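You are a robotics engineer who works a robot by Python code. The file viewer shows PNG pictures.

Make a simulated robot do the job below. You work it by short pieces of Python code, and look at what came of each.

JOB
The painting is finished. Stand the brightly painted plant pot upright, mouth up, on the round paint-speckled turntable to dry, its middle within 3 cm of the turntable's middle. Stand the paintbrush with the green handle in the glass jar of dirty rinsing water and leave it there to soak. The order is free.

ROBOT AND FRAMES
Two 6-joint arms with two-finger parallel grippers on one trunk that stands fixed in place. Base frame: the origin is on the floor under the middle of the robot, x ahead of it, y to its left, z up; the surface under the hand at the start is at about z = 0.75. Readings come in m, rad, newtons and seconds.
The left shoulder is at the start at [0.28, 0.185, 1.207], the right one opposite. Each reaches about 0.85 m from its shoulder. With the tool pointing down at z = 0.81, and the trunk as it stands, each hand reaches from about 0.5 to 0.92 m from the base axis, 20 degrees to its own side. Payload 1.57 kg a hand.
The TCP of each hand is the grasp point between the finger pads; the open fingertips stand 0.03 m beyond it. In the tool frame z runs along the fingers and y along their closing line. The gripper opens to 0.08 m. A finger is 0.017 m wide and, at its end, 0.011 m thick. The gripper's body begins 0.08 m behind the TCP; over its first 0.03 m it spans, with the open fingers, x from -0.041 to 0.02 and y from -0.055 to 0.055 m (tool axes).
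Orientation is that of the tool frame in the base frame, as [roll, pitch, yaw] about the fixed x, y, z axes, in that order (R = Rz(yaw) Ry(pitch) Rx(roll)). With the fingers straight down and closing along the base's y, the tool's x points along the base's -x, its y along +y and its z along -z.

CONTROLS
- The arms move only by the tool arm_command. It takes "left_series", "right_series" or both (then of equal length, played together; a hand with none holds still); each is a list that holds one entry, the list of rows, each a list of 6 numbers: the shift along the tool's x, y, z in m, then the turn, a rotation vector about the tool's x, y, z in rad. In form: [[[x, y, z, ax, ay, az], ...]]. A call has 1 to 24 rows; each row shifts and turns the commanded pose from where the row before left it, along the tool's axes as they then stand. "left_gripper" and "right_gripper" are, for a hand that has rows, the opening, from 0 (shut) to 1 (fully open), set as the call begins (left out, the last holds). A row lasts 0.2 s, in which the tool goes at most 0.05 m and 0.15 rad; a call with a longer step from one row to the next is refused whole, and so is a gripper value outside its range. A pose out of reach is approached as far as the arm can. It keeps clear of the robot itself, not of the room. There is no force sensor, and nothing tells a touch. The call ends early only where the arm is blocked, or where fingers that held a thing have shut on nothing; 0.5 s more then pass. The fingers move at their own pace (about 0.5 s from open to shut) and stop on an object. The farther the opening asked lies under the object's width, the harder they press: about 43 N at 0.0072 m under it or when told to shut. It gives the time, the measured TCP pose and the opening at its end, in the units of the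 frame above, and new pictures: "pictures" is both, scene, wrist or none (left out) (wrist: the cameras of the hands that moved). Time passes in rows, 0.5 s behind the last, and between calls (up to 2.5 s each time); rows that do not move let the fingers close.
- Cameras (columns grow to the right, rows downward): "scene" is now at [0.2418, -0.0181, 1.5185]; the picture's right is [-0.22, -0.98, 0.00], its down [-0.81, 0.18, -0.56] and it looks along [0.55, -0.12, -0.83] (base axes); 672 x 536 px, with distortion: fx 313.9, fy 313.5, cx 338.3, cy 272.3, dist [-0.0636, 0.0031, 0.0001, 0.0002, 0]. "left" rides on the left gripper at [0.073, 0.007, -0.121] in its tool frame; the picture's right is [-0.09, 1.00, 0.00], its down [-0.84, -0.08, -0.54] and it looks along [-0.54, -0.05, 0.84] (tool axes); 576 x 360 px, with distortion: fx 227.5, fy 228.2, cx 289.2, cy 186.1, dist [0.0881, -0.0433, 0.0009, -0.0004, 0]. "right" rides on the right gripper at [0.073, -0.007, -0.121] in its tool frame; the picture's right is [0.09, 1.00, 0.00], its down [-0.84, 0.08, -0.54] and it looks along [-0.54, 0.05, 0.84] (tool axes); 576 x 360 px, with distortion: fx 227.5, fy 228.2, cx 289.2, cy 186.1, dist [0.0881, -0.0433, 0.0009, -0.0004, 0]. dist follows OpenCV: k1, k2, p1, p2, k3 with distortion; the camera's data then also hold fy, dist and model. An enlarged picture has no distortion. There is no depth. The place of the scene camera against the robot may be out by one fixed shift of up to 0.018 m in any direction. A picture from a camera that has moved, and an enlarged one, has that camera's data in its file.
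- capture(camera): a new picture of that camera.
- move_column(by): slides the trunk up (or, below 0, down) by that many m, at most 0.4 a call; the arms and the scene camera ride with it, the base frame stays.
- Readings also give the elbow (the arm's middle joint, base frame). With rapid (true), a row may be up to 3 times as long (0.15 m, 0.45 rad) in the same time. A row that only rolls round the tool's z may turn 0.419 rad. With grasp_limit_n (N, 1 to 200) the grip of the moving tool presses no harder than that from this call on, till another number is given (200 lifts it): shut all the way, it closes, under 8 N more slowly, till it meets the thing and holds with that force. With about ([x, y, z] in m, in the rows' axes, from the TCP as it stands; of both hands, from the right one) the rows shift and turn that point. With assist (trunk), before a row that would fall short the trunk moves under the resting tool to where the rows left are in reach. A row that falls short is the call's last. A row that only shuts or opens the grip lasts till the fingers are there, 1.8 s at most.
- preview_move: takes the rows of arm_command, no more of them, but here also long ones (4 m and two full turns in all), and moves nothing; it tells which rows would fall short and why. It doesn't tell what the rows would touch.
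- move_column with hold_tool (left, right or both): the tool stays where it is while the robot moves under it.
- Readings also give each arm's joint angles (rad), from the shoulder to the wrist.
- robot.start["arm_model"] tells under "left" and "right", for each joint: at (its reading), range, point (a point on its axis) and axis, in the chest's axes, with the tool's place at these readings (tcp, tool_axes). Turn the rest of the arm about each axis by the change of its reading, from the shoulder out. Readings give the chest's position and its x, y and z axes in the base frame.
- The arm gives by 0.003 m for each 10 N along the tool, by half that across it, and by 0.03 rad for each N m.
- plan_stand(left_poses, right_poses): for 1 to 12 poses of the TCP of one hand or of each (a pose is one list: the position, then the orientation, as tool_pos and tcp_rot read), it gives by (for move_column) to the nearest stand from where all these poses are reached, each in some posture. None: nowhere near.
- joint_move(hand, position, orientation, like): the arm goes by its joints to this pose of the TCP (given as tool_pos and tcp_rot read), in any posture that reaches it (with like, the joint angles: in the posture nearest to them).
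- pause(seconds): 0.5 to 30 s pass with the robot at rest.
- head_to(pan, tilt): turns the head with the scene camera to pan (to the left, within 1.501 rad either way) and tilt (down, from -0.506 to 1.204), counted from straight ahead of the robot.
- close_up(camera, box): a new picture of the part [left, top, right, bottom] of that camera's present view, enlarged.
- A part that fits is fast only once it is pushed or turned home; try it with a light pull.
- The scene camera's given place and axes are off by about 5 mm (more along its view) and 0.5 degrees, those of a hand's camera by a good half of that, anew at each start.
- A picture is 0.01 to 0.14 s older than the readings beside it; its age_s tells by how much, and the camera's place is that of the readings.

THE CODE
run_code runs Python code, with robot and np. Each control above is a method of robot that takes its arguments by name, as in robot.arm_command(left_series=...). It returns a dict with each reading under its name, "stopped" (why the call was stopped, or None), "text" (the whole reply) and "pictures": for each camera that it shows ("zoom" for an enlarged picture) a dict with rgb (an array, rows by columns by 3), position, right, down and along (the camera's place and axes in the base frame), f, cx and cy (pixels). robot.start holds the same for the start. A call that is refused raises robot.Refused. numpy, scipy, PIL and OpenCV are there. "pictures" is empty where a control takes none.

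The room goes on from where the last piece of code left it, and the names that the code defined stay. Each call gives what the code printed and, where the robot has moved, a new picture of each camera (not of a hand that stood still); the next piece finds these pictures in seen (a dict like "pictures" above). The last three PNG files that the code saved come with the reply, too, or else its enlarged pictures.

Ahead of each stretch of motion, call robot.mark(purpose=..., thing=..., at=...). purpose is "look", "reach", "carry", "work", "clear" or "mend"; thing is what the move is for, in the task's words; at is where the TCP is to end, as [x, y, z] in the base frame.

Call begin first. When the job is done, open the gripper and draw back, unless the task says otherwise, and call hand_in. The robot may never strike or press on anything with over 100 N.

Request:
begin()

```text
The code runs in /workdir/runs/start0.
clock: 0.0
left_tool_pos: [0.5993, 0.1097, 1.0475]
left_tcp_rot: [3.141, 0.0, 3.14]
left_grip_width: 0.0801
left_joint angles: [-0.234, 0.353, 0.0, 2.244, 0.0, 0.546, 0.234]
left_elbow: [0.4229, 0.1515, 1.5043]
right_tool_pos: [0.5388, -0.2834, 1.1463]
right_tcp_rot: [3.139, 0.001, 3.141]
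right_grip_width: 0.08
right_joint angles: [0.363, -0.005, 0.0, 2.292, 0.0, 0.855, -0.363]
right_elbow: [0.3091, -0.1979, 1.5381]
trunk travel left (down, up): [-0.802, 0.188]
chest position: [0.2801, 0.0003, 1.2066]
chest axes: [[1.0, -0.0002, -0.0001], [0.0002, 1.0, 0.0], [0.0001, 0.0, 1.0]]
head pan, tilt: [-0.218, 0.97]
at 0 s; pictures: scene, right, left
```

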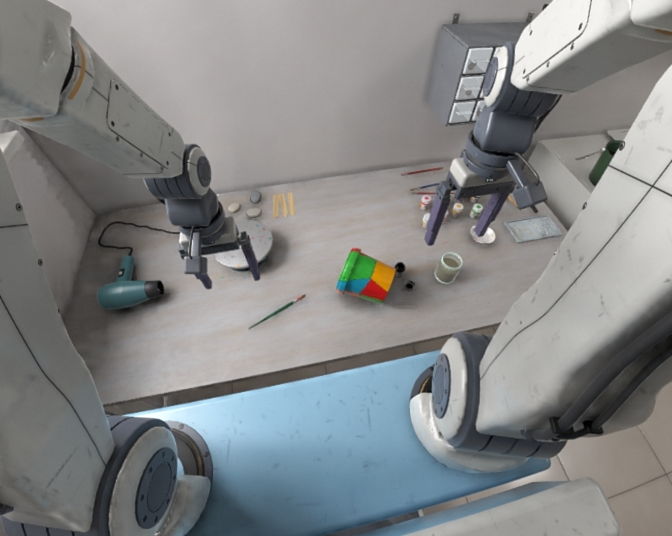

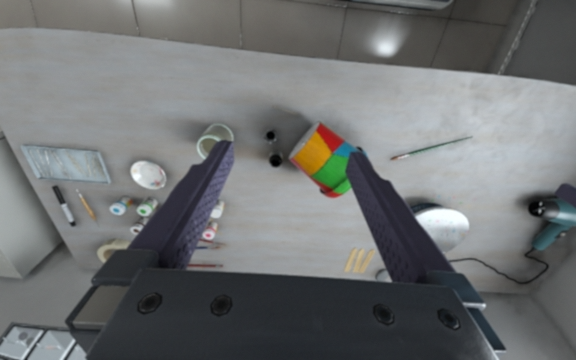

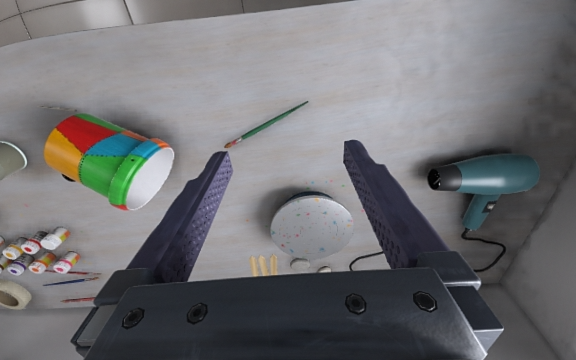

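```python
import json
print(robot.start.keys())
for k,v in robot.start.items():
    if k not in ('pictures',): print(k, v)
for k,p in robot.start['pictures'].items():
    print(k,{a:(b if a!='rgb' else b.shape) for a,b in p.items()})
z1=robot.close_up(camera='scene',box=[320,220,480,320])
z2=robot.close_up(camera='scene',box=[190,190,330,340])
print(z1.keys(), z1['text'])
print({a:(b if a!='rgb' else b.shape) for a,b in z1['pictures']['zoom'].items()})
```

```text
dict_keys(['stopped', 'text', 'clock', 'left_tool_pos', 'left_tcp_rot', 'left_grip_width', 'left_joint angles', 'left_elbow', 'right_tool_pos', 'right_tcp_rot', 'right_grip_width', 'right_joint angles', 'right_elbow', 'trunk travel left (down, up)', 'chest position', 'chest axes', 'head pan, tilt', 'pictures', 'arm_model'])
stopped None
text clock: 0.0
left_tool_pos: [0.5993, 0.1097, 1.0475]
left_tcp_rot: [3.141, 0.0, 3.14]
left_grip_width: 0.0801
left_joint angles: [-0.234, 0.353, 0.0, 2.244, 0.0, 0.546, 0.234]
left_elbow: [0.4229, 0.1515, 1.5043]
right_tool_pos: [0.5388, -0.2834, 1.1463]
right_tcp_rot: [3.139, 0.001, 3.141]
right_grip_width: 0.08
right_joint angles: [0.363, -0.005, 0.0, 2.292, 0.0, 0.855, -0.363]
right_elbow: [0.3091, -0.1979, 1.5381]
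trunk travel left (down, up): [-0.802, 0.188]
chest position: [0.2801, 0.0003, 1.2066]
chest axes: [[1.0, -0.0002, -0.0001], [0.0002, 1.0, 0.0], [0.0001, 0.0, 1.0]]
head pan, tilt: [-0.218, 0.97]
clock 0.0
left_tool_pos [0.5993, 0.1097, 1.0475]
left_tcp_rot [3.141, 0.0, 3.14]
left_grip_width 0.0801
left_joint angles [-0.234, 0.353, 0.0, 2.244, 0.0, 0.546, 0.234]
left_elbow [0.4229, 0.1515, 1.5043]
right_tool_pos [0.5388, -0.2834, 1.1463]
right_tcp_rot [3.139, 0.001, 3.141]
right_grip_width 0.08
right_joint angles [0.363, -0.005, 0.0, 2.292, 0.0, 0.855, -0.363]
right_elbow [0.3091, -0.1979, 1.5381]
trunk travel left (down, up) [-0.802, 0.188]
chest position [0.2801, 0.0003, 1.2066]
chest axes [[1.0, -0.0002, -0.0001], [0.0002, 1.0, 0.0], [0.0001, 0.0, 1.0]]
head pan, tilt [-0.218, 0.97]
arm_model {'left': {'at': [-0.23387, 0.35203, 0.0, 2.24362, 0.0, 0.54594, 0.23353], 'range': [[-1.95477, 1.95477], [-0.31416, 2.70526], [0.0, 0.0], [0.03491, 2.56563], [-2.86234, 2.86234], [-2.00713, 2.00713], [-3.00197, 3.00197]], 'point': [[-0.0001, 0.185, -0.0999], [-0.0001, 0.185, 0.0001], [0.033, 0.1771, 0.0927], [0.1425, 0.1511, 0.2963], [0.2191, 0.1328, 0.2351], [0.3192, 0.109, 0.0657], [0.3192, 0.109, -0.0043]], 'axis': [[-0.0001, 0.0, 1.0], [0.2317, 0.9728, 0.0], [0.0, 0.0, 0.0], [0.2317, 0.9728, 0.0], [-0.5051, 0.1203, 0.8546], [0.2317, 0.9728, 0.0], [0.0, 0.0, 1.0]], 'slides': [False, False, False, False, False, False, False], 'tcp': [0.3192, 0.109, -0.1593], 'tool_axes': [[-1.0, 0.0003, 0.0], [0.0003, 1.0, 0.0], [0.0, 0.0, -1.0]]}, 'right': {'at': [0.36355, -0.00576, 0.0, 2.29162, 0.0, 0.85591, -0.36355], 'range': [[-1.95477, 1.95477], [-0.31416, 2.70526], [0.0, 0.0], [0.03491, 2.56563], [-2.86234, 2.86234], [-2.00713, 2.00713], [-3.00197, 3.00197]], 'point': [[-0.0001, -0.185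, -0.0999], [-0.0001, -0.185, 0.0001], [-0.0006, -0.1848, 0.0987], [0.0313, -0.1969, 0.3289], [0.1188, -0.2302, 0.2946], [0.2587, -0.2834, 0.1647], [0.2587, -0.2834, 0.0947]], 'axis': [[0.0001, 0.0, -1.0], [0.3556, 0.9346, 0.0], [0.0, 0.0, 0.0], [0.3556, 0.9346, 0.0], [0.7058, -0.2685, -0.6556], [0.3555, 0.9347, 0.0], [0.0, 0.0, -1.0]], 'slides': [False, False, False, False, False, False, False], 'tcp': [0.2587, -0.2834, -0.0603], 'tool_axes': [[-1.0, -0.0001, 0.0], [-0.0001, 1.0, 0.0], [0.0, 0.0, -1.0]]}}
scene {'position': array([ 0.2418, -0.0181,  1.5185]), 'right': array([-0.216 , -0.9764,  0.    ]), 'down': array([-0.8057,  0.1783, -0.5648]), 'along': array([ 0.5515, -0.122 , -0.8252]), 'f': 313.9, 'cx': 338.3, 'cy': 272.3, 'fy': 313.5, 'dist': array([-0.0636,  0.0031,  0.0001,  0.0002,  0.    ]), 'model': 'radial', 'age_s': 0.041, 'rgb': (536, 672, 3)}
right {'position': array([ 0.4644, -0.2915,  1.2688]), 'right': array([-0.0927,  0.9957,  0.001 ]), 'down': array([0.8376, 0.0775, 0.5408]), 'along': array([ 0.5384,  0.051 , -0.8412]), 'f': 227.5, 'cx': 289.2, 'cy': 186.1, 'fy': 228.2, 'dist': array([ 0.0881, -0.0433,  0.0009, -0.0004,  0.    ]), 'model': 'radial', 'age_s': 0.044, 'rgb': (360, 576, 3)}
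left {'position': array([0.5262, 0.1163, 1.169 ]), 'right': array([ 9.160e-02,  9.958e-01, -4.000e-04]), 'down': array([ 0.8366, -0.0768,  0.5424]), 'along': array([ 0.5401, -0.05  , -0.8401]), 'f': 227.5, 'cx': 289.2, 'cy': 186.1, 'fy': 228.2, 'dist': array([ 0.0881, -0.0433,  0.0009, -0.0004,  0.    ]), 'model': 'radial', 'age_s': 0.045, 'rgb': (360, 576, 3)}
dict_keys(['stopped', 'text', '4.14 times; it has an f, cx and cy of its own', 'pictures']) 4.14 times; it has an f, cx and cy of its own
{'position': array([ 0.2418, -0.0181,  1.5185]), 'right': array([-0.216 , -0.9764,  0.    ]), 'down': array([-0.8057,  0.1783, -0.5648]), 'along': array([ 0.5515, -0.122 , -0.8252]), 'f': 1300.9, 'cx': 75.7, 'cy': 278.5, 'age_s': 0.041, 'rgb': (538, 672, 3)}
at 0 s; pictures: 002_zoom.png, 003_zoom.png
```

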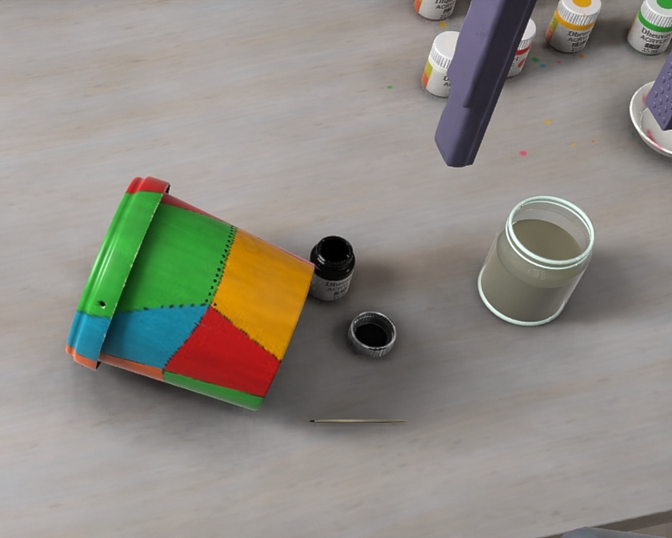

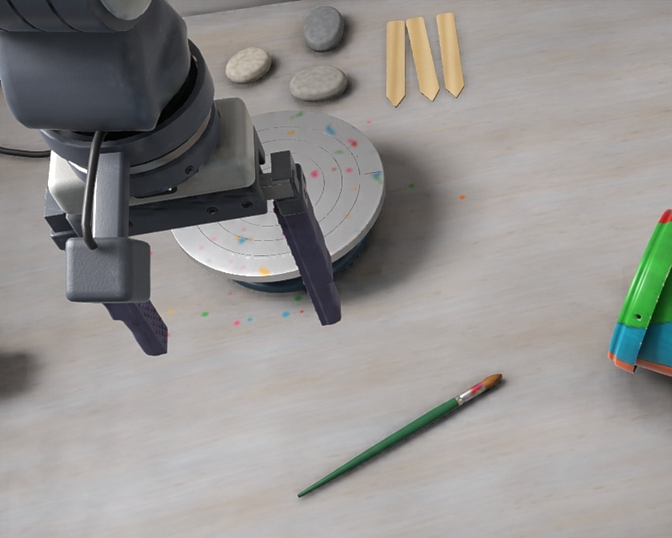

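```python
Z={}
Z['s_pot']=z1['pictures']['zoom']; Z['s_br']=z2['pictures']['zoom']
Z['l_pot']=robot.close_up(camera='left',box=[20,90,212,220])['pictures']['zoom']
Z['l_br']=robot.close_up(camera='left',box=[205,80,333,160])['pictures']['zoom']
Z['l_tt']=robot.close_up(camera='left',box=[240,175,392,275])['pictures']['zoom']
for k,p in Z.items(): print(k,p['f'],p['cx'],p['cy'],p['rgb'].shape)
```

```text
s_pot 1300.9 75.7 278.5 (538, 672, 3)
s_br 1102.6 616.1 295.1 (538, 672, 3)
l_pot 641.1 760.3 264.4 (358, 576, 3)
l_br 1033.2 377.8 474.0 (358, 576, 3)
l_tt 827.8 192.8 40.2 (358, 576, 3)
at 0 s; pictures: 004_zoom.png, 005_zoom.png, 006_zoom.png
```

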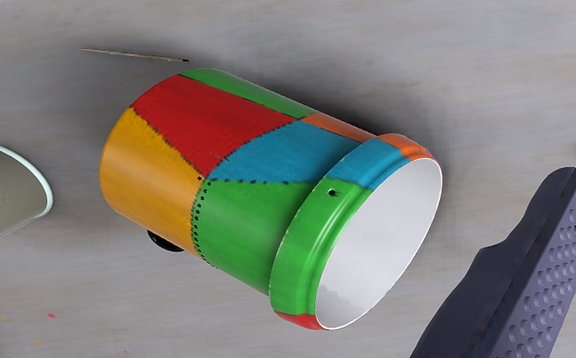

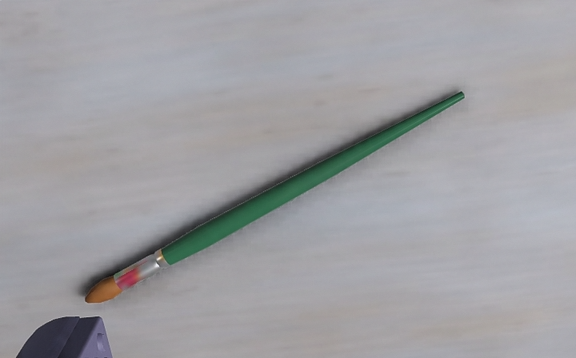

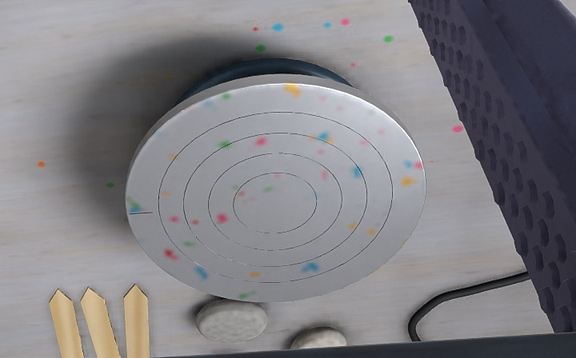

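```python
Z['r_pot']=robot.close_up(camera='right',box=[250,110,400,205])['pictures']['zoom']
Z['r_jar']=robot.close_up(camera='right',box=[180,110,292,180])['pictures']['zoom']
Z['r_br']=robot.close_up(camera='right',box=[360,120,560,260])['pictures']['zoom']
for k,p in Z.items(): print(k,p['f'],p['cx'],p['cy'],p['rgb'].shape)
```

```text
s_pot 1300.9 75.7 278.5 (538, 672, 3)
s_br 1102.6 616.1 295.1 (538, 672, 3)
l_pot 641.1 760.3 264.4 (358, 576, 3)
l_br 1033.2 377.8 474.0 (358, 576, 3)
l_tt 827.8 192.8 40.2 (358, 576, 3)
r_pot 868.8 154.6 286.6 (358, 576, 3)
r_jar 1177.1 558.2 389.3 (358, 576, 3)
r_br 592.8 -143.1 169.4 (358, 576, 3)
at 0 s; pictures: 007_zoom.png, 008_zoom.png, 009_zoom.png
```

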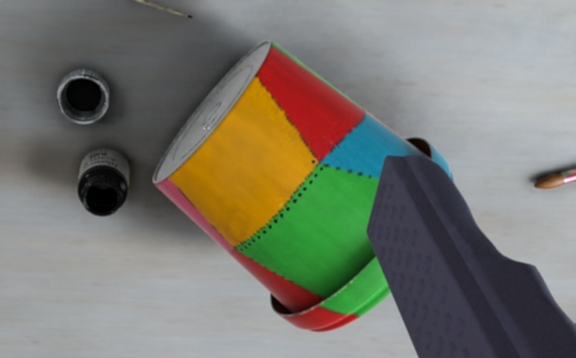

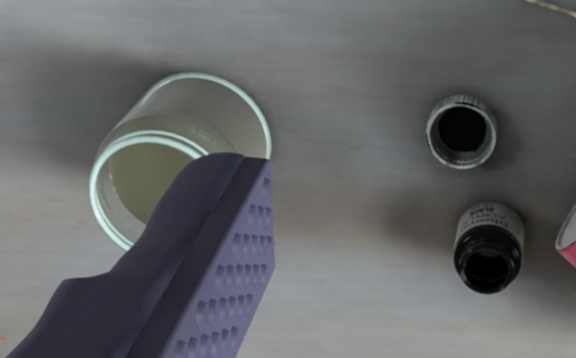

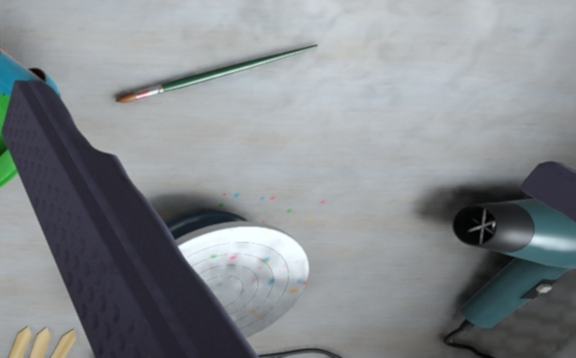

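```python
import cv2
from scipy.spatial.transform import Rotation as Rot
from scipy.optimize import least_squares
np.set_printoptions(precision=4,suppress=True)
def ray(p,u,v):
    fy=p.get('fy',p['f'])
    if 'dist' in p:
        K=np.array([[p['f'],0,p['cx']],[0,fy,p['cy']],[0,0,1]])
        x,y=cv2.undistortPoints(np.array([[[u,v]]],float),K,np.array(p['dist']))[0,0]
    else:
        x=(u-p['cx'])/p['f'];y=(v-p['cy'])/fy
    d=x*np.array(p['right'])+y*np.array(p['down'])+np.array(p['along'])
    return np.array(p['position']),d/np.linalg.norm(d)
def proj(p,X):
    X=np.atleast_2d(X)-p['position']
    c=np.stack([X@p['right'],X@p['down'],X@p['along']],1)
    fy=p.get('fy',p['f'])
    K=np.array([[p['f'],0,p['cx']],[0,fy,p['cy']],[0,0,1]])
    return cv2.projectPoints(c,np.zeros(3),np.zeros(3),K,np.array(p.get('dist',np.zeros(5)),float))[0][:,0]
def tri(obs):
    A=np.zeros((3,3));b=np.zeros(3);rs=[]
    for p,u,v in obs:
        o,d=ray(p,u,v);M=np.eye(3)-np.outer(d,d);A+=M;b+=M@o;rs.append((o,M))
    X=np.linalg.solve(A,b)
    return X,[round(float(np.linalg.norm(M@(X-o))),4) for o,M in rs]
def onz(p,u,v,z):
    o,d=ray(p,u,v);return o+d*(z-o[2])/d[2]
print('brush tip',tri([(Z['s_br'],502,376),(Z['l_br'],85,299),(Z['r_br'],115,100)]))
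print('brush end',tri([(Z['s_br'],299,496),(Z['l_br'],464,95),(Z['r_br'],317,45)]))
print('ferrule',tri([(Z['s_br'],457,402),(Z['l_br'],164,256),(Z['r_br'],163,88.5)]))
print('hand only tip',tri([(Z['l_br'],85,299),(Z['r_br'],115,100)]))
print('hand only end',tri([(Z['l_br'],464,95),(Z['r_br'],317,45)]))
print('pot hole',tri([(Z['s_pot'],102,304),(Z['l_pot'],332,192)]))
print('pot junction',tri([(Z['s_pot'],211,305),(Z['l_pot'],205,179),(Z['r_pot'],319,163)]))
print('pot junc2',tri([(Z['s_pot'],163,371),(Z['l_pot'],300,119),(Z['r_pot'],366,114)]))
print('pot base y/r',tri([(Z['s_pot'],281,360),(Z['l_pot'],132,105),(Z['r_pot'],257,76)]))
print('pick tip',tri([(Z['s_pot'],311,421),(Z['l_pot'],188,60.5),(Z['r_pot'],191,17)]))
print('tt yellow',tri([(Z['s_br'],264,271),(Z['l_tt'],292,89)]))
print('tt pink',tri([(Z['s_br'],314,174),(Z['l_tt'],222,218)]))
print('tt red',tri([(Z['s_br'],353,143),(Z['l_tt'],169,254)]))
print('tt blue',tri([(Z['s_br'],330,130),(Z['l_tt'],201,272)]))
print('tt blue2',tri([(Z['s_br'],242,240),(Z['l_tt'],323,136),(Z['r_br'],266,260)]))
print('table green',tri([(Z['s_br'],205,314),(Z['l_tt'],388,39),(Z['r_br'],289,211)]))
print('table blue',tri([(Z['s_br'],286,314),(Z['l_tt'],278,27),(Z['r_br'],236.5,195)]))
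print('table orange',tri([(Z['s_br'],462,197),(Z['l_tt'],41,164)]))
print('bottle mouth',tri([(Z['s_pot'],334,250),(Z['r_jar'],487,270)]))
print('cap',tri([(Z['s_pot'],372,331),(Z['r_jar'],461,136)]))
```

```text
brush tip (array([ 0.69  , -0.0243,  0.761 ]), [0.0017, 0.001, 0.0008])
brush end (array([0.6208, 0.139 , 0.7611]), [0.0021, 0.0013, 0.0017])
ferrule (array([0.6724, 0.0139, 0.7652]), [0.0015, 0.001, 0.0008])
hand only tip (array([ 0.6896, -0.0238,  0.7598]), [0.0001, 0.0001])
hand only end (array([0.6206, 0.1406, 0.7585]), [0.0007, 0.0007])
pot hole (array([ 0.659 , -0.1266,  0.8601]), [0.001, 0.001])
pot junction (array([ 0.6443, -0.1902,  0.86  ]), [0.0012, 0.0006, 0.0011])
pot junc2 (array([ 0.6312, -0.1592,  0.8154]), [0.001, 0.0008, 0.0005])
pot base y/r (array([ 0.6087, -0.2258,  0.8392]), [0.0019, 0.001, 0.001])
pick tip (array([ 0.6046, -0.2568,  0.757 ]), [0.0014, 0.0007, 0.0009])
tt yellow (array([0.7983, 0.145 , 0.8062]), [0.0021, 0.0021])
tt pink (array([0.9019, 0.1005, 0.7954]), [0.0018, 0.0018])
tt red (array([0.9281, 0.0645, 0.798 ]), [0.0018, 0.0018])
tt blue (array([0.9519, 0.0833, 0.7936]), [0.002, 0.002])
tt blue2 (array([0.8278, 0.1603, 0.8123]), [0.0028, 0.0024, 0.0005])
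table green (array([0.8012, 0.2054, 0.7594]), [0.0024, 0.002, 0.0005])
table blue (array([0.7872, 0.1409, 0.7586]), [0.0028, 0.002, 0.0009])
table orange (array([ 0.8888, -0.0195,  0.7478]), [0.0021, 0.0021])
bottle mouth (array([ 0.7046, -0.3001,  0.802 ]), [0.001, 0.001])
cap (array([ 0.6559, -0.3161,  0.7696]), [0.0008, 0.0008])
at 0 s; pictures: none, as the robot has not moved
```

```python
from PIL import Image
def save(name,rgb,scale=1):
    im=Image.fromarray(np.asarray(rgb,np.uint8))
    if scale!=1: im=im.resize((int(im.width*scale),int(im.height*scale)),Image.LANCZOS)
    im.save(name)
Z['l_rim']=robot.close_up(camera='left',box=[75,130,215,218])['pictures']['zoom']
Z['s_pot2']=robot.close_up(camera='scene',box=[322,236,422,316])['pictures']['zoom']
Z['s_jar']=robot.close_up(camera='scene',box=[400,230,500,310])['pictures']['zoom']
save('a.png',Z['l_rim']['rgb'],2);save('b.png',Z['s_pot2']['rgb'],1.5);save('c.png',Z['s_jar']['rgb'],1.5)
```

```text
at 0 s; pictures: a.png, b.png, c.png
```

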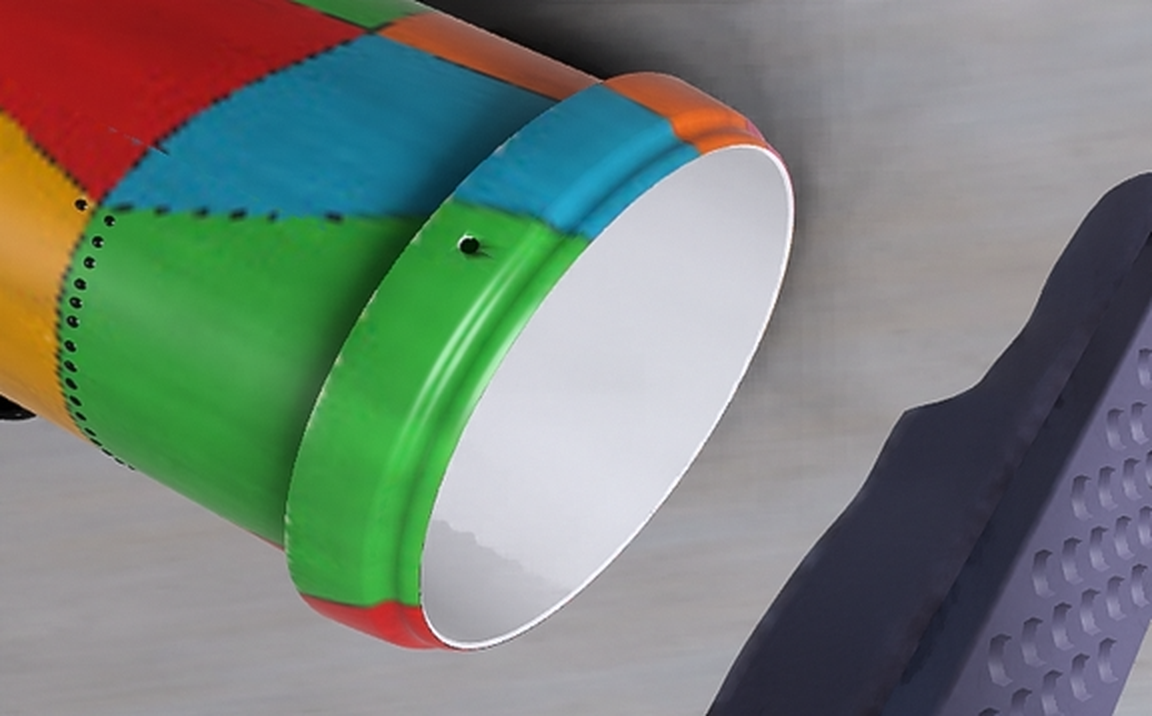

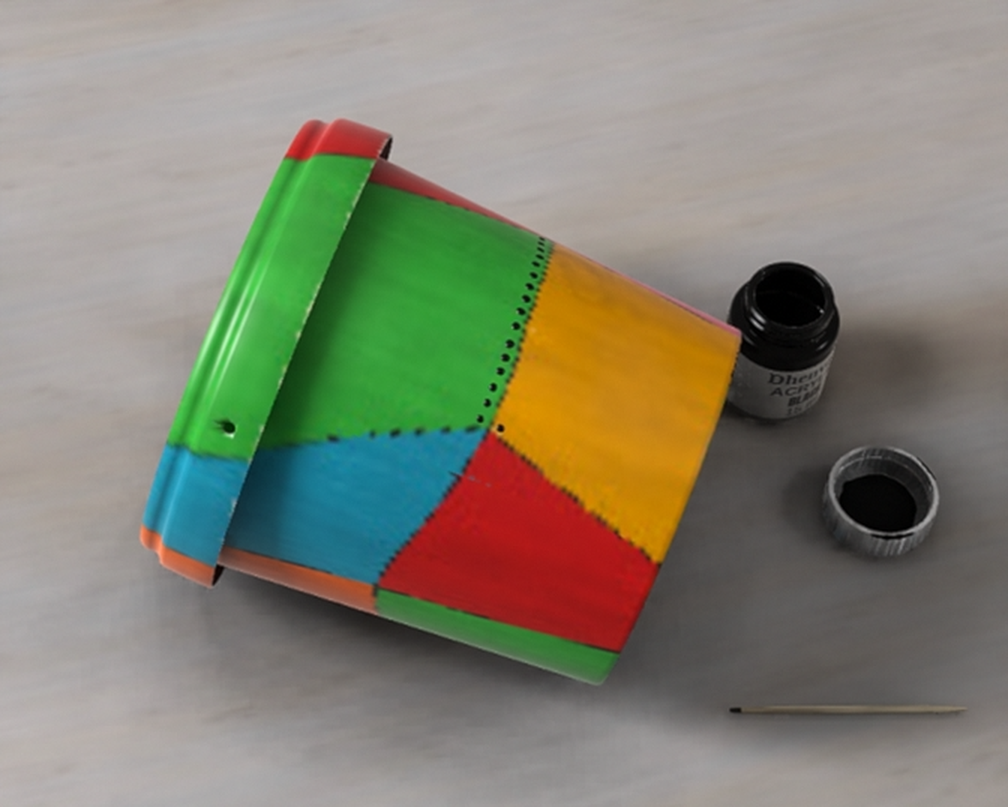

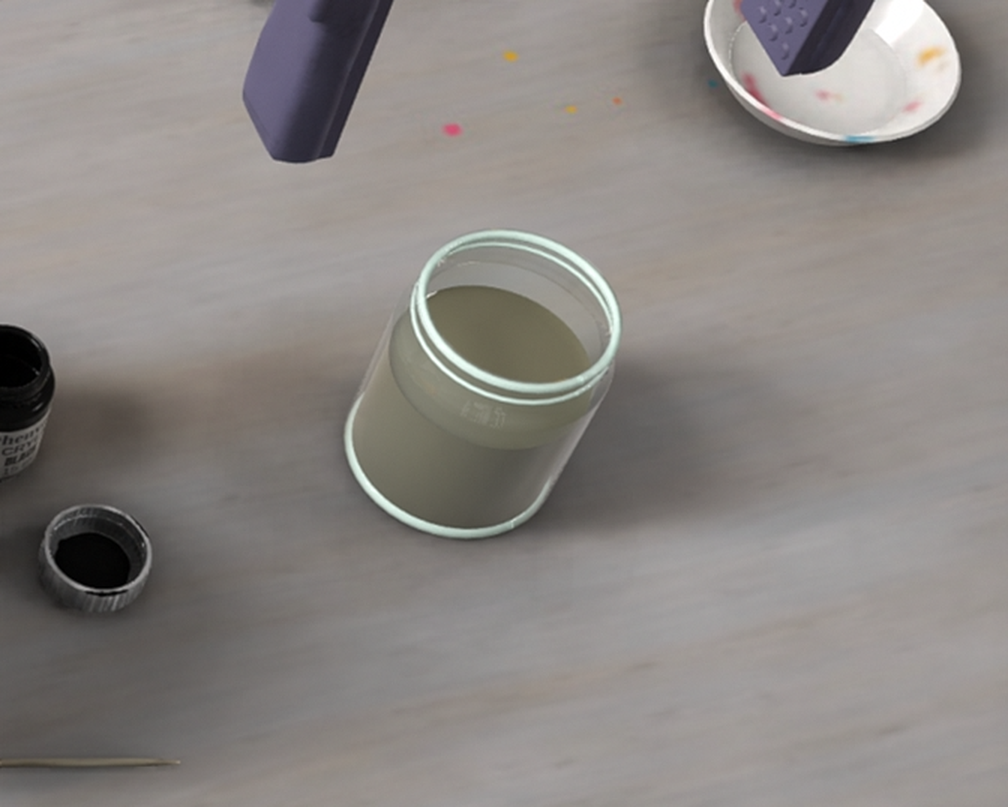

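```python
def adj(p,e):
    # e: 3 shift, 3 rotvec, in the camera's own axes
    q=dict(p);C=np.stack([p['right'],p['down'],p['along']],1)
    q['position']=p['position']+C@e[:3]
    C2=C@Rot.from_rotvec(e[3:]).as_matrix()
    q['right'],q['down'],q['along']=C2.T
    return q
def sc(pts,s): return [((u+0.5)/s-0.5,(v+0.5)/s-0.5) for u,v in pts]
PTS={
'btip':[('s_br',502,376),('l_br',85,299),('r_br',115,100)],
'bend':[('s_br',299,496),('l_br',464,95),('r_br',317,45)],
'ferr':[('s_br',457,402),('l_br',164,256),('r_br',163,88.5)],
'hole':[('s_pot2',152.5,285.5),('l_rim',234.5,122.5)],
'j1':[('s_pot2',333.5,285.5),('l_rim',40.5,102.5),('r_pot',314,163)],
'j2':[('s_pot2',251,392),('l_rim',185,15),('r_pot',366,114)],
'j3':[('s_pot',281,360),('l_pot',132,105),('r_pot',257,76)],
'pick':[('s_pot',312,421),('l_pot',186,60.5),('r_pot',189,16.5)],
'ty':[('s_br',264,271),('l_tt',292,89)],
'tp':[('s_br',314,174),('l_tt',222,218)],
'tr':[('s_br',353,143),('l_tt',169,254)],
'tb':[('s_br',330,130),('l_tt',201,272)],
'tb2':[('s_br',242,240),('l_tt',323,136),('r_br',266,260)],
'g':[('s_br',205,314),('l_tt',388,39),('r_br',289,211)],
'b':[('s_br',286,314),('l_tt',278,27),('r_br',236.5,195)],
'o':[('s_br',462,197),('l_tt',41,164)],
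'bot':[('s_pot',334,250),('r_jar',487,270)],
'cap':[('s_pot',372,331),('r_jar',461,136)],
}
names=list(PTS)
X0=np.array([tri([(Z[k],u,v) for k,u,v in PTS[n]])[0] for n in names])
ci={'s':0,'l':1,'r':2}
sig=np.array([[.008,.008,.010,.007,.007,.007],[.002,.002,.003,.004,.004,.004],[.002,.002,.003,.004,.004,.004]])
def res(x):
    E=x[:18].reshape(3,6);zt,ztt=x[18:20];X=x[20:].reshape(-1,3);r=list((E/sig).ravel())
    for n,P in zip(names,X):
        for k,u,v in PTS[n]:
            r+=list((proj(adj(Z[k],E[ci[k[0]]]),P)[0]-[u,v])/1.0)
        if n in('g','b','o'): r.append((P[2]-zt)/0.0003)
        if n=='pick': r.append((P[2]-zt-0.001)/0.0005)
        if n[0]=='t': r.append((P[2]-ztt)/0.0003)
    return np.array(r)
s=least_squares(res,np.r_[np.zeros(18),0.755,0.8,X0.ravel()])
E=s.x[:18].reshape(3,6);print(E,s.x[18:20],np.sqrt(np.mean(s.fun**2)))
cov=np.linalg.inv(s.jac.T@s.jac);print('sd',np.sqrt(np.diag(cov))[18:26])
XP=dict(zip(names,s.x[20:].reshape(-1,3)))
for n in names: print(n,XP[n])
ZT,ZTT=s.x[18:20]
A={k:adj(p,E[ci[k[0]]]) for k,p in Z.items()}
def circ(c,a,r,n=720):
    a=a/np.linalg.norm(a);u=np.cross(a,[0.3,0.1,1.0]) if abs(a[2])<0.9 else np.cross(a,[1,0,0]);u/=np.linalg.norm(u);v=np.cross(a,u)
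    t=np.linspace(0,2*np.pi,n);return c+r*(np.outer(np.cos(t),u)+np.outer(np.sin(t),v))
def cd(p,c,a,r,pts):
    q=proj(p,circ(c,a,r));out=[]
    for w in np.array(pts,float):
        i=min(np.argmin(((q-w)**2).sum(1)),len(q)-2);t=q[i+1]-q[i];t/=np.linalg.norm(t)+1e-12
        d=w-q[i];out.append(d[0]*t[1]-d[1]*t[0])
    return out
rimL=sc([(745,144),(780,156),(795,205),(784,275),(745,360),(690,470),(620,555),(550,620),(475,649),(435,632),(419,585),(430,510),(468,410),(520,320),(590,238),(650,187),(700,154)],2)
skL=sc([(603,81),(540,115),(450,198),(390,275),(340,355),(300,450),(286,530),(298,590)],2)
skS=sc([(392,139),(378,160),(350,215),(305,320),(262,425),(236,495),(218,565),(212,587)],1.5)
rimS=sc([(308,122),(285,158),(245,250),(205,345),(167,442),(143,520)],1.5)
baseS=sc([(741,338),(728,390),(700,465),(662,562),(620,650),(602,683)],1.5)
baseR=[(268,42),(257,76),(225,120),(190,160),(168,178),(154,181),(163,155),(195,110),(230,68),(255,47)]
baseL=[(132,105),(110,133),(100,175),(110,205),(155,83),(185,71)]
skR=[(272,297),(280,312),(300,312),(325,300),(350,281),(375,258)]
def ax(az,el): return np.array([np.cos(az)*np.cos(el),np.sin(az)*np.cos(el),np.sin(el)])
def rp(x):
    c=x[:3];a=ax(x[3],x[4]);R,H,rb,hs,rs=x[5:]
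    return np.r_[cd(A['l_rim'],c,a,R,rimL),cd(A['s_pot2'],c,a,R,rimS),cd(A['l_rim'],c-a*hs,a,rs,skL),cd(A['s_pot2'],c-a*hs,a,rs,skS),cd(A['r_pot'],c-a*hs,a,rs,skR),
      cd(A['s_pot2'],c-a*H,a,rb,baseS),cd(A['r_pot'],c-a*H,a,rb,baseR),cd(A['l_pot'],c-a*H,a,rb,baseL)]
f=least_squares(rp,[0.70,-0.125,0.82,1.1,0.15,0.058,0.125,0.044,0.025,0.063],loss='soft_l1',x_scale=[.01]*3+[.1,.1]+[.01]*5)
print('pot',f.x,np.degrees(f.x[3:5]),np.sqrt(np.mean(f.fun**2)))
POT=f.x;pc=POT[:3];pa=ax(*POT[3:5])
print('base c',pc-pa*POT[6],'lowest base',circ(pc-pa*POT[6],pa,POT[7])[:,2].min(),'lowest skirt',circ(pc-pa*POT[8],pa,POT[9])[:,2].min())
up=np.array([0,0,1.])
ttp=[(126,205),(140,150),(185,108),(235,88),(290,82),(345,93),(400,125),(425,180),(410,235),(360,283),(290,302),(220,297),(160,265)]
f=least_squares(lambda x:cd(A['l_tt'],np.r_[x[:2],ZTT],up,x[2],ttp),[0.87,0.12,0.08]);print('tt',f.x,np.abs(f.fun).max(), onz(A['l_tt'],274.5,204,ZTT));TT=np.r_[f.x[:2],ZTT]
jt=sc([(505,234),(560,251),(600,284),(617,325),(605,363),(570,385),(530,389),(480,375),(440,343),(420,300),(432,264),(465,241)],1.5)
jb=sc([(348,440),(360,475),(395,510),(440,531),(480,533),(520,520),(545,497)],1.5)
jtr=[(93,190),(100,160),(122,143),(155,139),(185,148),(102,220),(125,245)]
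jbr=[(165,81),(195,75),(230,85),(255,108),(268,140)]
f=least_squares(lambda x:np.r_[cd(A['s_jar'],x[:3],up,x[3],jt),cd(A['r_jar'],x[:3],up,x[3],jtr),cd(A['s_jar'],np.r_[x[:2],x[5]],up,x[4],jb),cd(A['r_jar'],np.r_[x[:2],x[5]],up,x[4],jbr)],[0.66,-0.43,0.84,0.028,0.033,0.757]);print('jar',f.x,np.abs(f.fun).max());JAR=f.x
```

```text
[[-0.0013 -0.0052 -0.0025 -0.0081  0.0002 -0.003 ]
 [ 0.     -0.0001 -0.001  -0.0027  0.0017  0.0015]
 [-0.0001 -0.0002  0.0012 -0.0013 -0.0014 -0.0001]] [0.7535 0.8079] 0.4105050396006849
sd [0.0049 0.0045 0.0027 0.0019 0.0047 0.0024 0.0026 0.0048]
btip [ 0.6913 -0.0239  0.7579]
bend [0.6228 0.1415 0.7554]
ferr [0.674  0.0146 0.7615]
hole [ 0.6585 -0.1258  0.8604]
j1 [ 0.6447 -0.1928  0.8591]
j2 [ 0.6314 -0.1597  0.8145]
j3 [ 0.6092 -0.2261  0.8377]
pick [ 0.6051 -0.2585  0.7546]
ty [0.7962 0.1462 0.8079]
tp [0.8892 0.1012 0.8079]
tr [0.9172 0.066  0.8079]
tb [0.9359 0.0844 0.8079]
tb2 [0.831  0.1626 0.8079]
g [0.8049 0.2087 0.7535]
b [0.7903 0.1432 0.7535]
o [ 0.8831 -0.0172  0.7535]
bot [ 0.7077 -0.3012  0.7957]
cap [ 0.6584 -0.3175  0.7632]
pot [ 0.7122 -0.1383  0.8222  0.9894  0.1359  0.0611  0.1269  0.0507  0.0221
  0.065 ] [56.6897  7.7851] 1.2128077999028244
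base c [ 0.6431 -0.2434  0.805 ] lowest base 0.7547939729660118 lowest skirt 0.7548174480700469
tt [0.88   0.1337 0.0892] 2.4608490684950124 [0.8805 0.1333 0.8079]
jar [ 0.6716 -0.4334  0.8295  0.0266  0.0298  0.7609] 1.6941691996595476
at 0 s; pictures: none, as the robot has not moved
```

```python
AM=robot.start['arm_model']
def fk(hand,q,chest,pts=False):
    m=AM[hand];Rm=np.eye(3);t=np.zeros(3);P=[]
    for i in range(7):
        a=np.array(m['axis'][i]);p=np.array(m['point'][i]);P.append(Rm@p+t+chest)
        if np.linalg.norm(a)<.5: continue
        Ri=Rot.from_rotvec(a/np.linalg.norm(a)*(q[i]-m['at'][i])).as_matrix()
        t=t+Rm@(p-Ri@p);Rm=Rm@Ri
    pos=Rm@np.array(m['tcp'])+t+chest;Rt=Rm@np.array(m['tool_axes']).T
    return (pos,Rt,np.array(P)) if pts else (pos,Rt)
IDX=[0,1,3,4,5,6]
def ik(hand,pos,Rt,q0,chest):
    rg=np.array(AM[hand]['range'])[IDX]
    def r(x):
        q=np.zeros(7);q[IDX]=x;p,R=fk(hand,q,chest)
        return np.r_[p-pos,0.3*Rot.from_matrix(R@Rt.T).as_rotvec()]
    s=least_squares(r,np.clip(np.array(q0)[IDX],rg[:,0]+1e-4,rg[:,1]-1e-4),bounds=(rg[:,0],rg[:,1]))
    q=np.zeros(7);q[IDX]=s.x;return q,np.linalg.norm(s.fun)
def unit(v): v=np.array(v,float);return v/np.linalg.norm(v)
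def frame(z,y):
    z=unit(z);y=unit(y-z*np.dot(y,z));return np.stack([np.cross(y,z),y,z],1)
def Rv(a,deg): return Rot.from_rotvec(unit(a)*np.radians(deg)).as_matrix()
S=robot.start;chest0=np.array(S['chest position'])
ps=adj(S['pictures']['scene'],E[0]);pr=adj(S['pictures']['right'],E[2]);pl=adj(S['pictures']['left'],E[1])
print('table edge',onz(ps,104,404,ZT),onz(ps,300,365,ZT),onz(ps,495,323,ZT),'back',onz(ps,300,181,ZT),onz(ps,97,214,ZT),onz(ps,63,315,ZT))
for z in (1.0,1.05,1.1): print('blue edge',onz(ps,170,406,z),onz(ps,430,352,z))
pu=unit(up-pa*pa[2]);pn=np.cross(pu,pa);print(pu,pn)
for dz in (0,-0.1,-0.15):
  for phi in (0,25):
    for ob in (0,12):
        rad=np.cos(np.radians(phi))*pu+np.sin(np.radians(phi))*pn
        zt=Rv(rad,ob)@unit(-pa-rad*np.tan(np.radians(2.5)))
        Rg=frame(zt,-rad);G=pc+rad*0.062-pa*0.005
        q1,e1=ik('left',G-zt*0.06,Rg,[-0.2,1,0,1,1.2,1.5,0],chest0+[0,0,dz]);q2,e2=ik('left',G,Rg,q1,chest0+[0,0,dz])
        q3,e3=ik('left',G-zt*0.06,Rg,[-0.2,1,0,1,-1.2,1.5,0],chest0+[0,0,dz]);q4,e4=ik('left',G,Rg,q3,chest0+[0,0,dz])
        if e3<e1: q1,e1,q2,e2=q3,e3,q4,e4
        print(dz,phi,ob,q1.round(2),round(e1,4),q2.round(2),round(e2,4))
```

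```text
table edge [0.4981 0.5003 0.7535] [0.4999 0.0225 0.7535] [ 0.4982 -0.5093  0.7535] back [ 1.1795 -0.0781  0.7535] [1.1759 0.6528 0.7535] [0.7739 0.6669 0.7535]
blue edge [0.3939 0.2245 1.    ] [ 0.3923 -0.2131  1.    ]
blue edge [0.3796 0.2014 1.05  ] [ 0.3782 -0.1944  1.05  ]
blue edge [0.3654 0.1783 1.1   ] [ 0.3641 -0.1758  1.1   ]
[-0.0744 -0.1132  0.9908] [-0.8357  0.5492  0.    ]
0 0 0 [-0.17  1.9   0.    0.23  1.2   1.78 -0.64] 0.0192 [-0.27  1.93  0.    0.23  1.25  1.71 -0.64] 0.0077
0 0 12 [-0.14  1.66  0.    0.82  1.28  1.57 -0.96] 0.0 [-0.25  1.67  0.    0.86  1.37  1.5  -0.99] 0.0
0 25 0 [-0.15  1.93  0.    0.23  1.19  1.81 -1.11] 0.001 [-0.25  1.77  0.    0.63  1.22  1.65 -1.31] 0.0
0 25 12 [-0.11  1.71  0.    0.85  1.3   1.64 -1.47] 0.0 [-0.22  1.69  0.    0.93  1.4   1.57 -1.51] 0.0
-0.1 0 0 [-0.17  1.57  0.    0.62  1.18  1.79 -0.69] 0.0 [-0.27  1.49  0.    0.84  1.22  1.67 -0.8 ] 0.0
-0.1 0 12 [-0.14  1.35  0.    1.15  1.28  1.56 -0.98] 0.0 [-0.25  1.35  0.    1.2   1.37  1.49 -1.01] 0.0
-0.1 25 0 [-0.15  1.45  0.    0.92  1.15  1.72 -1.31] 0.0 [-0.25  1.41  0.    1.06  1.22  1.62 -1.38] 0.0
-0.1 25 12 [-0.11  1.38  0.    1.22  1.3   1.63 -1.51] 0.0 [-0.22  1.37  0.    1.28  1.4   1.57 -1.54] 0.0
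-0.15 0 0 [-0.17  1.41  0.    0.78  1.18  1.79 -0.7 ] 0.0 [-0.27  1.35  0.    0.97  1.22  1.67 -0.79] 0.0
-0.15 0 12 [-0.14  1.22  0.    1.25  1.28  1.58 -0.94] 0.0 [-0.25  1.22  0.    1.3   1.37  1.5  -0.97] 0.0
-0.15 25 0 [-0.15  1.31  0.    1.04  1.15  1.73 -1.29] 0.0 [-0.25  1.28  0.    1.17  1.22  1.63 -1.36] 0.0
-0.15 25 12 [-0.11  1.25  0.    1.33  1.3   1.64 -1.48] 0.0 [-0.22  1.23  0.    1.39  1.4   1.57 -1.51] 0.0
at 0 s; pictures: none, as the robot has not moved
```

```python
ch=chest0+[0,0,-0.1]
b=unit((XP['btip']-XP['bend'])*[1,1,0]);print(b)
R0=np.diag([-1.,1,-1])
for yaw in (0,-33,-55,-75):
    Rp=Rv(up,yaw)@R0;P=TT-Rp[:,1]*0.062+[0,0,0.122]
    print('place',yaw,[ (lambda r:(r[0].round(2),round(r[1],4)))(ik('left',P+[0,0,h],Rp,[0,1,0,1,0,1.2,0],ch)) for h in (0,0.08)])
for tilt in (0,15,25):
    zt=-up*np.cos(np.radians(tilt))+b*np.sin(np.radians(tilt))
    Rb=frame(zt,np.cross(-up,-b));Gb=XP['btip']-b*0.108;Gb[2]=0.757;Pb=Gb-zt*0.026
    q,e=ik('right',Pb,Rb,[-0.5,1,0,1.5,0,0.7,0],ch);print('grasp',tilt,q.round(2),round(e,4),Rb[:,0],fk('right',q,ch,True)[2][[3,5]])
    for az in (0,20,40,60,80,100):
        h=ax(np.radians(az),0);z2_=h*np.cos(np.radians(tilt))-up*np.sin(np.radians(tilt))
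        Rj=frame(z2_,np.cross(h,up));Pj=np.r_[JAR[:2],0.87]-z2_*0.026
        best=sorted([ik('right',Pj,Rj,[0.6,1,0,1.5,s4,s5,s6],ch) for s4 in(-1.2,1.2) for s5 in (1,-1) for s6 in (-1.5,1.5)],key=lambda r:(r[1]>1e-3,np.abs(r[0]-q).sum()))[0]
        q2,e2=ik('right',Pj+[0,0,0.11],Rj,best[0],ch)
        print('   jar',az,best[0].round(2),round(best[1],4),q2.round(2),round(e2,4))
```

```text
[ 0.3829 -0.9238  0.    ]
place 0 [(array([-0.19,  1.2 ,  0.  ,  0.61, -0.  ,  1.32,  0.19]), np.float64(0.0)), (array([-0.19,  1.25,  0.  ,  0.25, -0.  ,  1.65,  0.19]), np.float64(0.0))]
place -33 [(array([-0.18,  1.02,  0.  ,  1.01, -0.  ,  1.12, -0.39]), np.float64(0.0)), (array([-0.18,  0.93,  0.  ,  0.9 , -0.  ,  1.31, -0.39]), np.float64(0.0))]
place -55 [(array([-0.16,  0.94,  0.  ,  1.16, -0.  ,  1.04, -0.8 ]), np.float64(0.0)), (array([-0.16,  0.85,  0.  ,  1.06, -0.  ,  1.23, -0.8 ]), np.float64(0.0))]
place -75 [(array([-0.12,  0.9 ,  0.  ,  1.24, -0.  ,  1.  , -1.18]), np.float64(0.0)), (array([-0.12,  0.8 ,  0.  ,  1.15, -0.  ,  1.19, -1.18]), np.float64(0.0))]
grasp 0 [-0.61  1.    0.    1.7   0.    0.45  1.79] 0.0 [-0.3829  0.9238 -0.    ] [[ 0.5212 -0.0148  1.2557]
 [ 0.65    0.0759  1.008 ]]
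   jar 0 [ 1.06  1.3   0.    2.1  -1.07 -1.7   2.91] 0.0 [ 1.05  0.95  0.    2.34 -1.05 -1.65  3.  ] 0.0067
   jar 20 [1.14 1.3  0.   1.82 1.66 1.57 0.03] 0.0 [1.13 0.97 0.   2.02 1.66 1.56 0.15] 0.0
   jar 40 [1.12 1.38 0.   1.44 1.34 1.65 0.32] 0.0 [1.12 1.07 0.   1.65 1.35 1.67 0.4 ] 0.0
   jar 60 [1.05 1.55 0.   0.93 1.14 1.89 0.59] 0.0 [1.05 1.24 0.   1.21 1.15 1.9  0.63] 0.0
   jar 80 [0.97 1.59 0.   0.73 0.99 2.01 0.66] 0.0439 [0.96 1.29 0.   1.01 1.01 2.01 0.68] 0.045
   jar 100 [0.87 1.52 0.   0.81 0.76 2.01 0.52] 0.1029 [0.87 1.25 0.   1.05 0.8  2.01 0.56] 0.1085
grasp 15 [-0.75  1.05  0.    1.6  -0.43  0.63  2.29] 0.0 [-0.3698  0.8923 -0.2588] [[0.5016 0.0212 1.2398]
 [0.6251 0.1359 0.9994]]
   jar 0 [ 1.03  1.09  0.    2.23 -1.   -1.4   2.98] 0.0 [ 1.02  0.77  0.    2.45 -0.96 -1.39  3.  ] 0.0314
   jar 20 [1.11 1.11 0.   1.95 1.66 1.3  0.09] 0.0 [1.11 0.78 0.   2.09 1.6  1.29 0.29] 0.0
   jar 40 [1.1  1.19 0.   1.59 1.27 1.4  0.35] 0.0 [1.1  0.91 0.   1.73 1.25 1.45 0.5 ] 0.0
   jar 60 [1.04 1.34 0.   1.15 1.   1.65 0.56] 0.0 [1.04 1.08 0.   1.31 1.01 1.71 0.65] 0.0
   jar 80 [ 1.03  1.25  0.    1.51 -2.24 -1.51  3.  ] 0.1659 [ 1.05  1.04  0.    1.64 -2.25 -1.61  3.  ] 0.1858
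   jar 100 [0.86 1.51 0.   0.66 0.66 2.01 0.55] 0.0603 [0.85 1.23 0.   0.91 0.69 2.01 0.57] 0.0677
grasp 25 [-0.83  1.12  0.    1.5  -0.56  0.8   2.46] 0.0 [-0.347   0.8372 -0.4226] [[0.4902 0.0442 1.2193]
 [0.6093 0.1739 0.9845]]
   jar 0 [ 0.99  0.95  0.    2.28  2.19  1.18 -0.08] 0.0 [0.99 0.57 0.   2.38 2.06 1.03 0.19] 0.0
   jar 20 [1.07 0.98 0.   2.01 1.65 1.12 0.16] 0.0 [1.07 0.66 0.   2.1  1.54 1.11 0.42] 0.0
   jar 40 [1.07 1.08 0.   1.67 1.22 1.24 0.41] 0.0 [1.07 0.8  0.   1.76 1.17 1.31 0.59] 0.0
   jar 60 [1.01 1.22 0.   1.27 0.93 1.49 0.57] 0.0 [1.01 0.97 0.   1.37 0.93 1.58 0.69] 0.0
   jar 80 [0.93 1.44 0.   0.74 0.75 1.84 0.67] 0.0 [0.93 1.19 0.   0.9  0.78 1.91 0.74] 0.0
   jar 100 [ 0.94  1.24  0.    1.24 -2.58 -1.62  3.  ] 0.1683 [ 0.95  1.06  0.    1.28 -2.62 -1.78  3.  ] 0.1848
at 0 s; pictures: none, as the robot has not moved
```

```python
from scipy.spatial.transform import Slerp
ST={'r':robot.start}
def pose(hand):
    r=ST['r'];return np.array(r[hand+'_tool_pos']),Rot.from_euler('xyz',r[hand+'_tcp_rot']).as_matrix()
def rows_of(hand,poses):
    p,R=pose(hand);rows=[]
    for P,Q in poses:
        rows.append([float(v) for v in np.r_[R.T@(P-p),Rot.from_matrix(R.T@Q).as_rotvec()]]);p,R=P,Q
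    return rows
def ease(n,a=0.25):
    t=np.linspace(0,1,2001);v=np.minimum(1,np.minimum(t,1-t)/a+0.12);s=np.cumsum(v);s=(s-s[0])/(s[-1]-s[0])
    return np.interp(np.arange(1,n+1)/n,t,s)
def sl(Ra,Rb,s): return Ra@Rot.from_rotvec(Rot.from_matrix(Ra.T@Rb).as_rotvec()*s).as_matrix()
def line(hand,P,Q,n):
    p,R=pose(hand);return [(p+(P-p)*s,sl(R,Q,s)) for s in ease(n)]
def timed(fn,vmax=0.035,wmax=0.125,a=0.2):
    # fn(s)->(pos,R), s in 0..1; resample with eased speed
    ss=np.linspace(0,1,401);ps=[fn(s) for s in ss]
    c=np.r_[0,np.cumsum([max(np.linalg.norm(ps[i+1][0]-ps[i][0])/vmax,Rot.from_matrix(ps[i][1].T@ps[i+1][1]).magnitude()/wmax,1e-9) for i in range(400)])]
    n=2
    while np.diff(np.r_[0,ease(n,a)]).max()*c[-1]>1: n+=1
    return [fn(s) for s in np.interp(ease(n,a)*c[-1],c,ss)]
def bez(pts,s):
    pts=[np.array(p,float) for p in pts]
    while len(pts)>1: pts=[a*(1-s)+b_*s for a,b_ in zip(pts[:-1],pts[1:])]
    return pts[0]
def sm(s,a,b_): 
    t=np.clip((s-a)/(b_-a),0,1);return t*t*(3-2*t)
def check(hand,poses,show=True):
    q=np.array(ST['r'][hand+'_joint angles']);c=np.array(ST['r']['chest position'])
    for P,Q in poses:
        q,e=ik(hand,P,Q,q,c)
        if show: print(P.round(3),q.round(2),round(e,4),'wrist',(P-Q[:,2]*0.225).round(3))
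    rw=np.array(rows_of(hand,poses));print(len(rw),'max',np.linalg.norm(rw[:,:3],axis=1).max(),np.linalg.norm(rw[:,3:],axis=1).max())
    if len(rw)<=24: print(robot.preview_move(**{hand+'_series':[rw.tolist()]})['text'])
def go(hand,poses,grip=None,**kw):
    a={hand+'_series':[rows_of(hand,poses)]}
    if grip is not None: a[hand+'_gripper']=grip
    r=robot.arm_command(**a,**kw);ST['r']=r;p,R=pose(hand)
    print('stopped',r['stopped'],'pos',p,'err',p-poses[-1][0],Rot.from_matrix(R@poses[-1][1].T).as_rotvec(),'grip',r[hand+'_grip_width'],'q',r[hand+'_joint angles'],'chest',r['chest position'])
    return r
zt=unit(-pa-pu*np.tan(np.radians(2.5)));Rg=frame(zt,-pu);G=pc+pu*0.062-pa*0.005
PRE=G-zt*0.065
robot.mark(purpose='reach',thing='brightly painted plant pot',at=G.tolist())
ST['r']=robot.move_column(by=-0.11);print(ST['r']['text'])
p0,Q0=pose('left')
path=timed(lambda s:(bez([p0,(p0+PRE)/2+[0.02,0.02,0],PRE],s),sl(Q0,Rg,s)),wmax=0.135)
check('left',path)
```

```text
clock: 1.8
left_tool_pos: [0.5996, 0.1081, 0.9382]
left_tcp_rot: [3.141, 0.0, 3.14]
left_grip_width: 0.0801
left_joint angles: [-0.234, 0.349, 0.0, 2.241, 0.0, 0.55, 0.234]
left_elbow: [0.4209, 0.1497, 1.3936]
right_tool_pos: [0.5398, -0.2839, 1.0369]
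right_tcp_rot: [3.139, 0.001, 3.141]
right_grip_width: 0.08
right_joint angles: [0.363, -0.007, 0.0, 2.288, 0.0, 0.86, -0.363]
right_elbow: [0.3096, -0.1997, 1.427]
trunk travel left (down, up): [-0.692, 0.298]
chest position: [0.2808, -0.0001, 1.0963]
chest axes: [[1.0, 0.0, 0.0], [0.0, 1.0, 0.0], [0.0, 0.0, 1.0]]
head pan, tilt: [-0.218, 0.97]
[0.604 0.104 0.937] [-0.22  0.36  0.    2.22  0.07  0.56  0.15] 0.0 wrist [0.606 0.111 1.162]
[0.614 0.095 0.935] [-0.19  0.4   0.    2.17  0.2   0.59 -0.02] 0.0 wrist [0.622 0.119 1.158]
[0.628 0.08  0.931] [-0.15  0.46  0.    2.1   0.37  0.66 -0.23] 0.0 wrist [0.644 0.128 1.15 ]
[0.642 0.065 0.927] [-0.12  0.54  0.    2.01  0.51  0.74 -0.41] 0.0 wrist [0.668 0.137 1.139]
[0.655 0.049 0.924] [-0.1   0.61  0.    1.92  0.62  0.84 -0.54] 0.0 wrist [0.692 0.143 1.125]
[0.668 0.033 0.92 ] [-0.09  0.7   0.    1.82  0.7   0.95 -0.64] 0.0 wrist [0.715 0.147 1.108]
[0.68  0.016 0.916] [-0.08  0.79  0.    1.72  0.77  1.06 -0.71] 0.0 wrist [0.739 0.149 1.088]
[ 0.691 -0.002  0.913] [-0.08  0.89  0.    1.6   0.83  1.18 -0.77] 0.0 wrist [0.762 0.147 1.066]
[ 0.702 -0.02   0.909] [-0.08  0.99  0.    1.47  0.89  1.3  -0.8 ] 0.0 wrist [0.784 0.142 1.042]
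[ 0.713 -0.038  0.905] [-0.1   1.1   0.    1.32  0.95  1.42 -0.82] 0.0 wrist [0.805 0.134 1.016]
[ 0.723 -0.058  0.902] [-0.11  1.22  0.    1.15  1.01  1.54 -0.82] 0.0 wrist [0.826 0.122 0.989]
[ 0.732 -0.077  0.898] [-0.14  1.36  0.    0.94  1.08  1.67 -0.79] 0.0 wrist [0.844 0.107 0.962]
[ 0.737 -0.09   0.896] [-0.15  1.47  0.    0.76  1.14  1.75 -0.73] 0.0 wrist [0.856 0.095 0.943]
[ 0.74  -0.096  0.895] [-0.16  1.53  0.    0.65  1.18  1.8  -0.69] 0.0 wrist [0.862 0.089 0.935]
14 max 0.02194216901107716 0.12584784779338898
every row is in reach
at 2 s; pictures: scene, right, left
```

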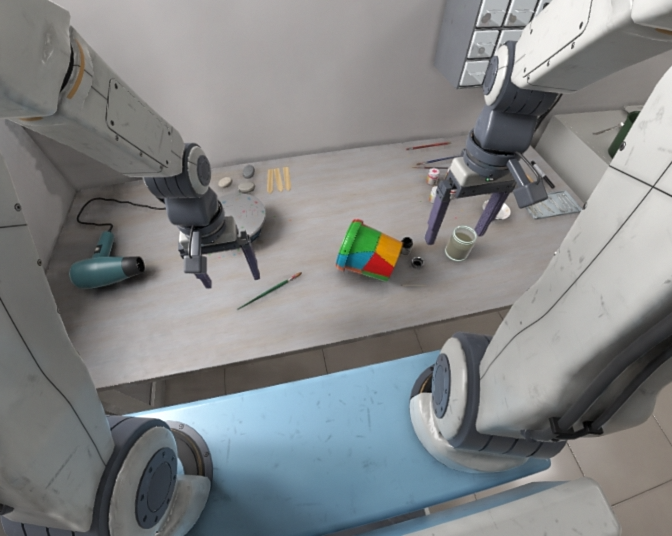

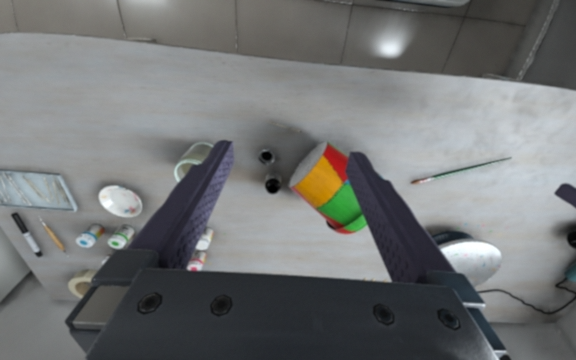

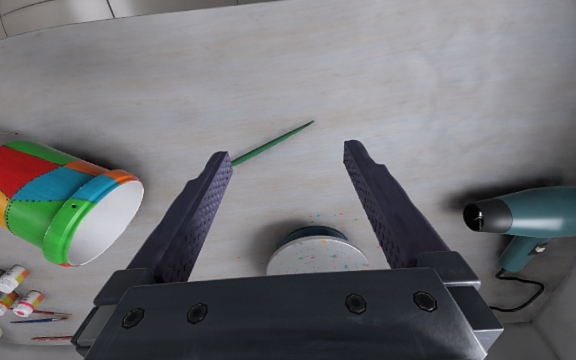

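```python
Z['l_2']=robot.close_up(camera='left',box=[190,110,446,270])['pictures']['zoom']
Z['r_2']=robot.close_up(camera='right',box=[370,140,562,260])['pictures']['zoom']
Z['s_2']=robot.close_up(camera='scene',box=[170,180,340,316])['pictures']['zoom']
for k in ('l_2','r_2','s_2'):
    p=adj(Z[k],E[ci[k[0]]])
    print(k,{n:tuple(((proj(p,XP[n])[0]+.5)*2-.5).round(1).tolist()) for n in ('btip','bend','ferr','g','b','o','ty','tp','tr','tb')})
    save(k+'.png',Z[k]['rgb'],2)
```

```text
l_2 {'btip': (81.0, 297.3), 'bend': (562.5, 47.9), 'ferr': (178.3, 247.2), 'g': (751.7, 492.0), 'b': (582.5, 475.9), 'o': (224.2, 664.0), 'ty': (608.8, 591.6), 'tp': (497.7, 765.4), 'tr': (417.1, 812.5), 'tb': (465.6, 836.0)}
r_2 {'btip': (259.7, 251.9), 'bend': (838.0, 106.2), 'ferr': (396.5, 222.5), 'g': (719.8, 534.3), 'b': (578.9, 495.2), 'o': (99.4, 636.0), 'ty': (675.2, 611.7), 'tp': (437.9, 771.9), 'tr': (322.2, 811.7), 'tb': (347.6, 842.9)}
s_2 {'btip': (1054.2, 738.7), 'bend': (548.0, 1023.7), 'ferr': (941.7, 797.8), 'g': (329.3, 595.7), 'b': (526.1, 596.6), 'o': (959.0, 327.2), 'ty': (470.0, 482.1), 'tp': (597.0, 258.4), 'tr': (693.8, 187.7), 'tb': (638.3, 159.4)}
at 2 s; pictures: l_2.png, r_2.png, s_2.png
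```

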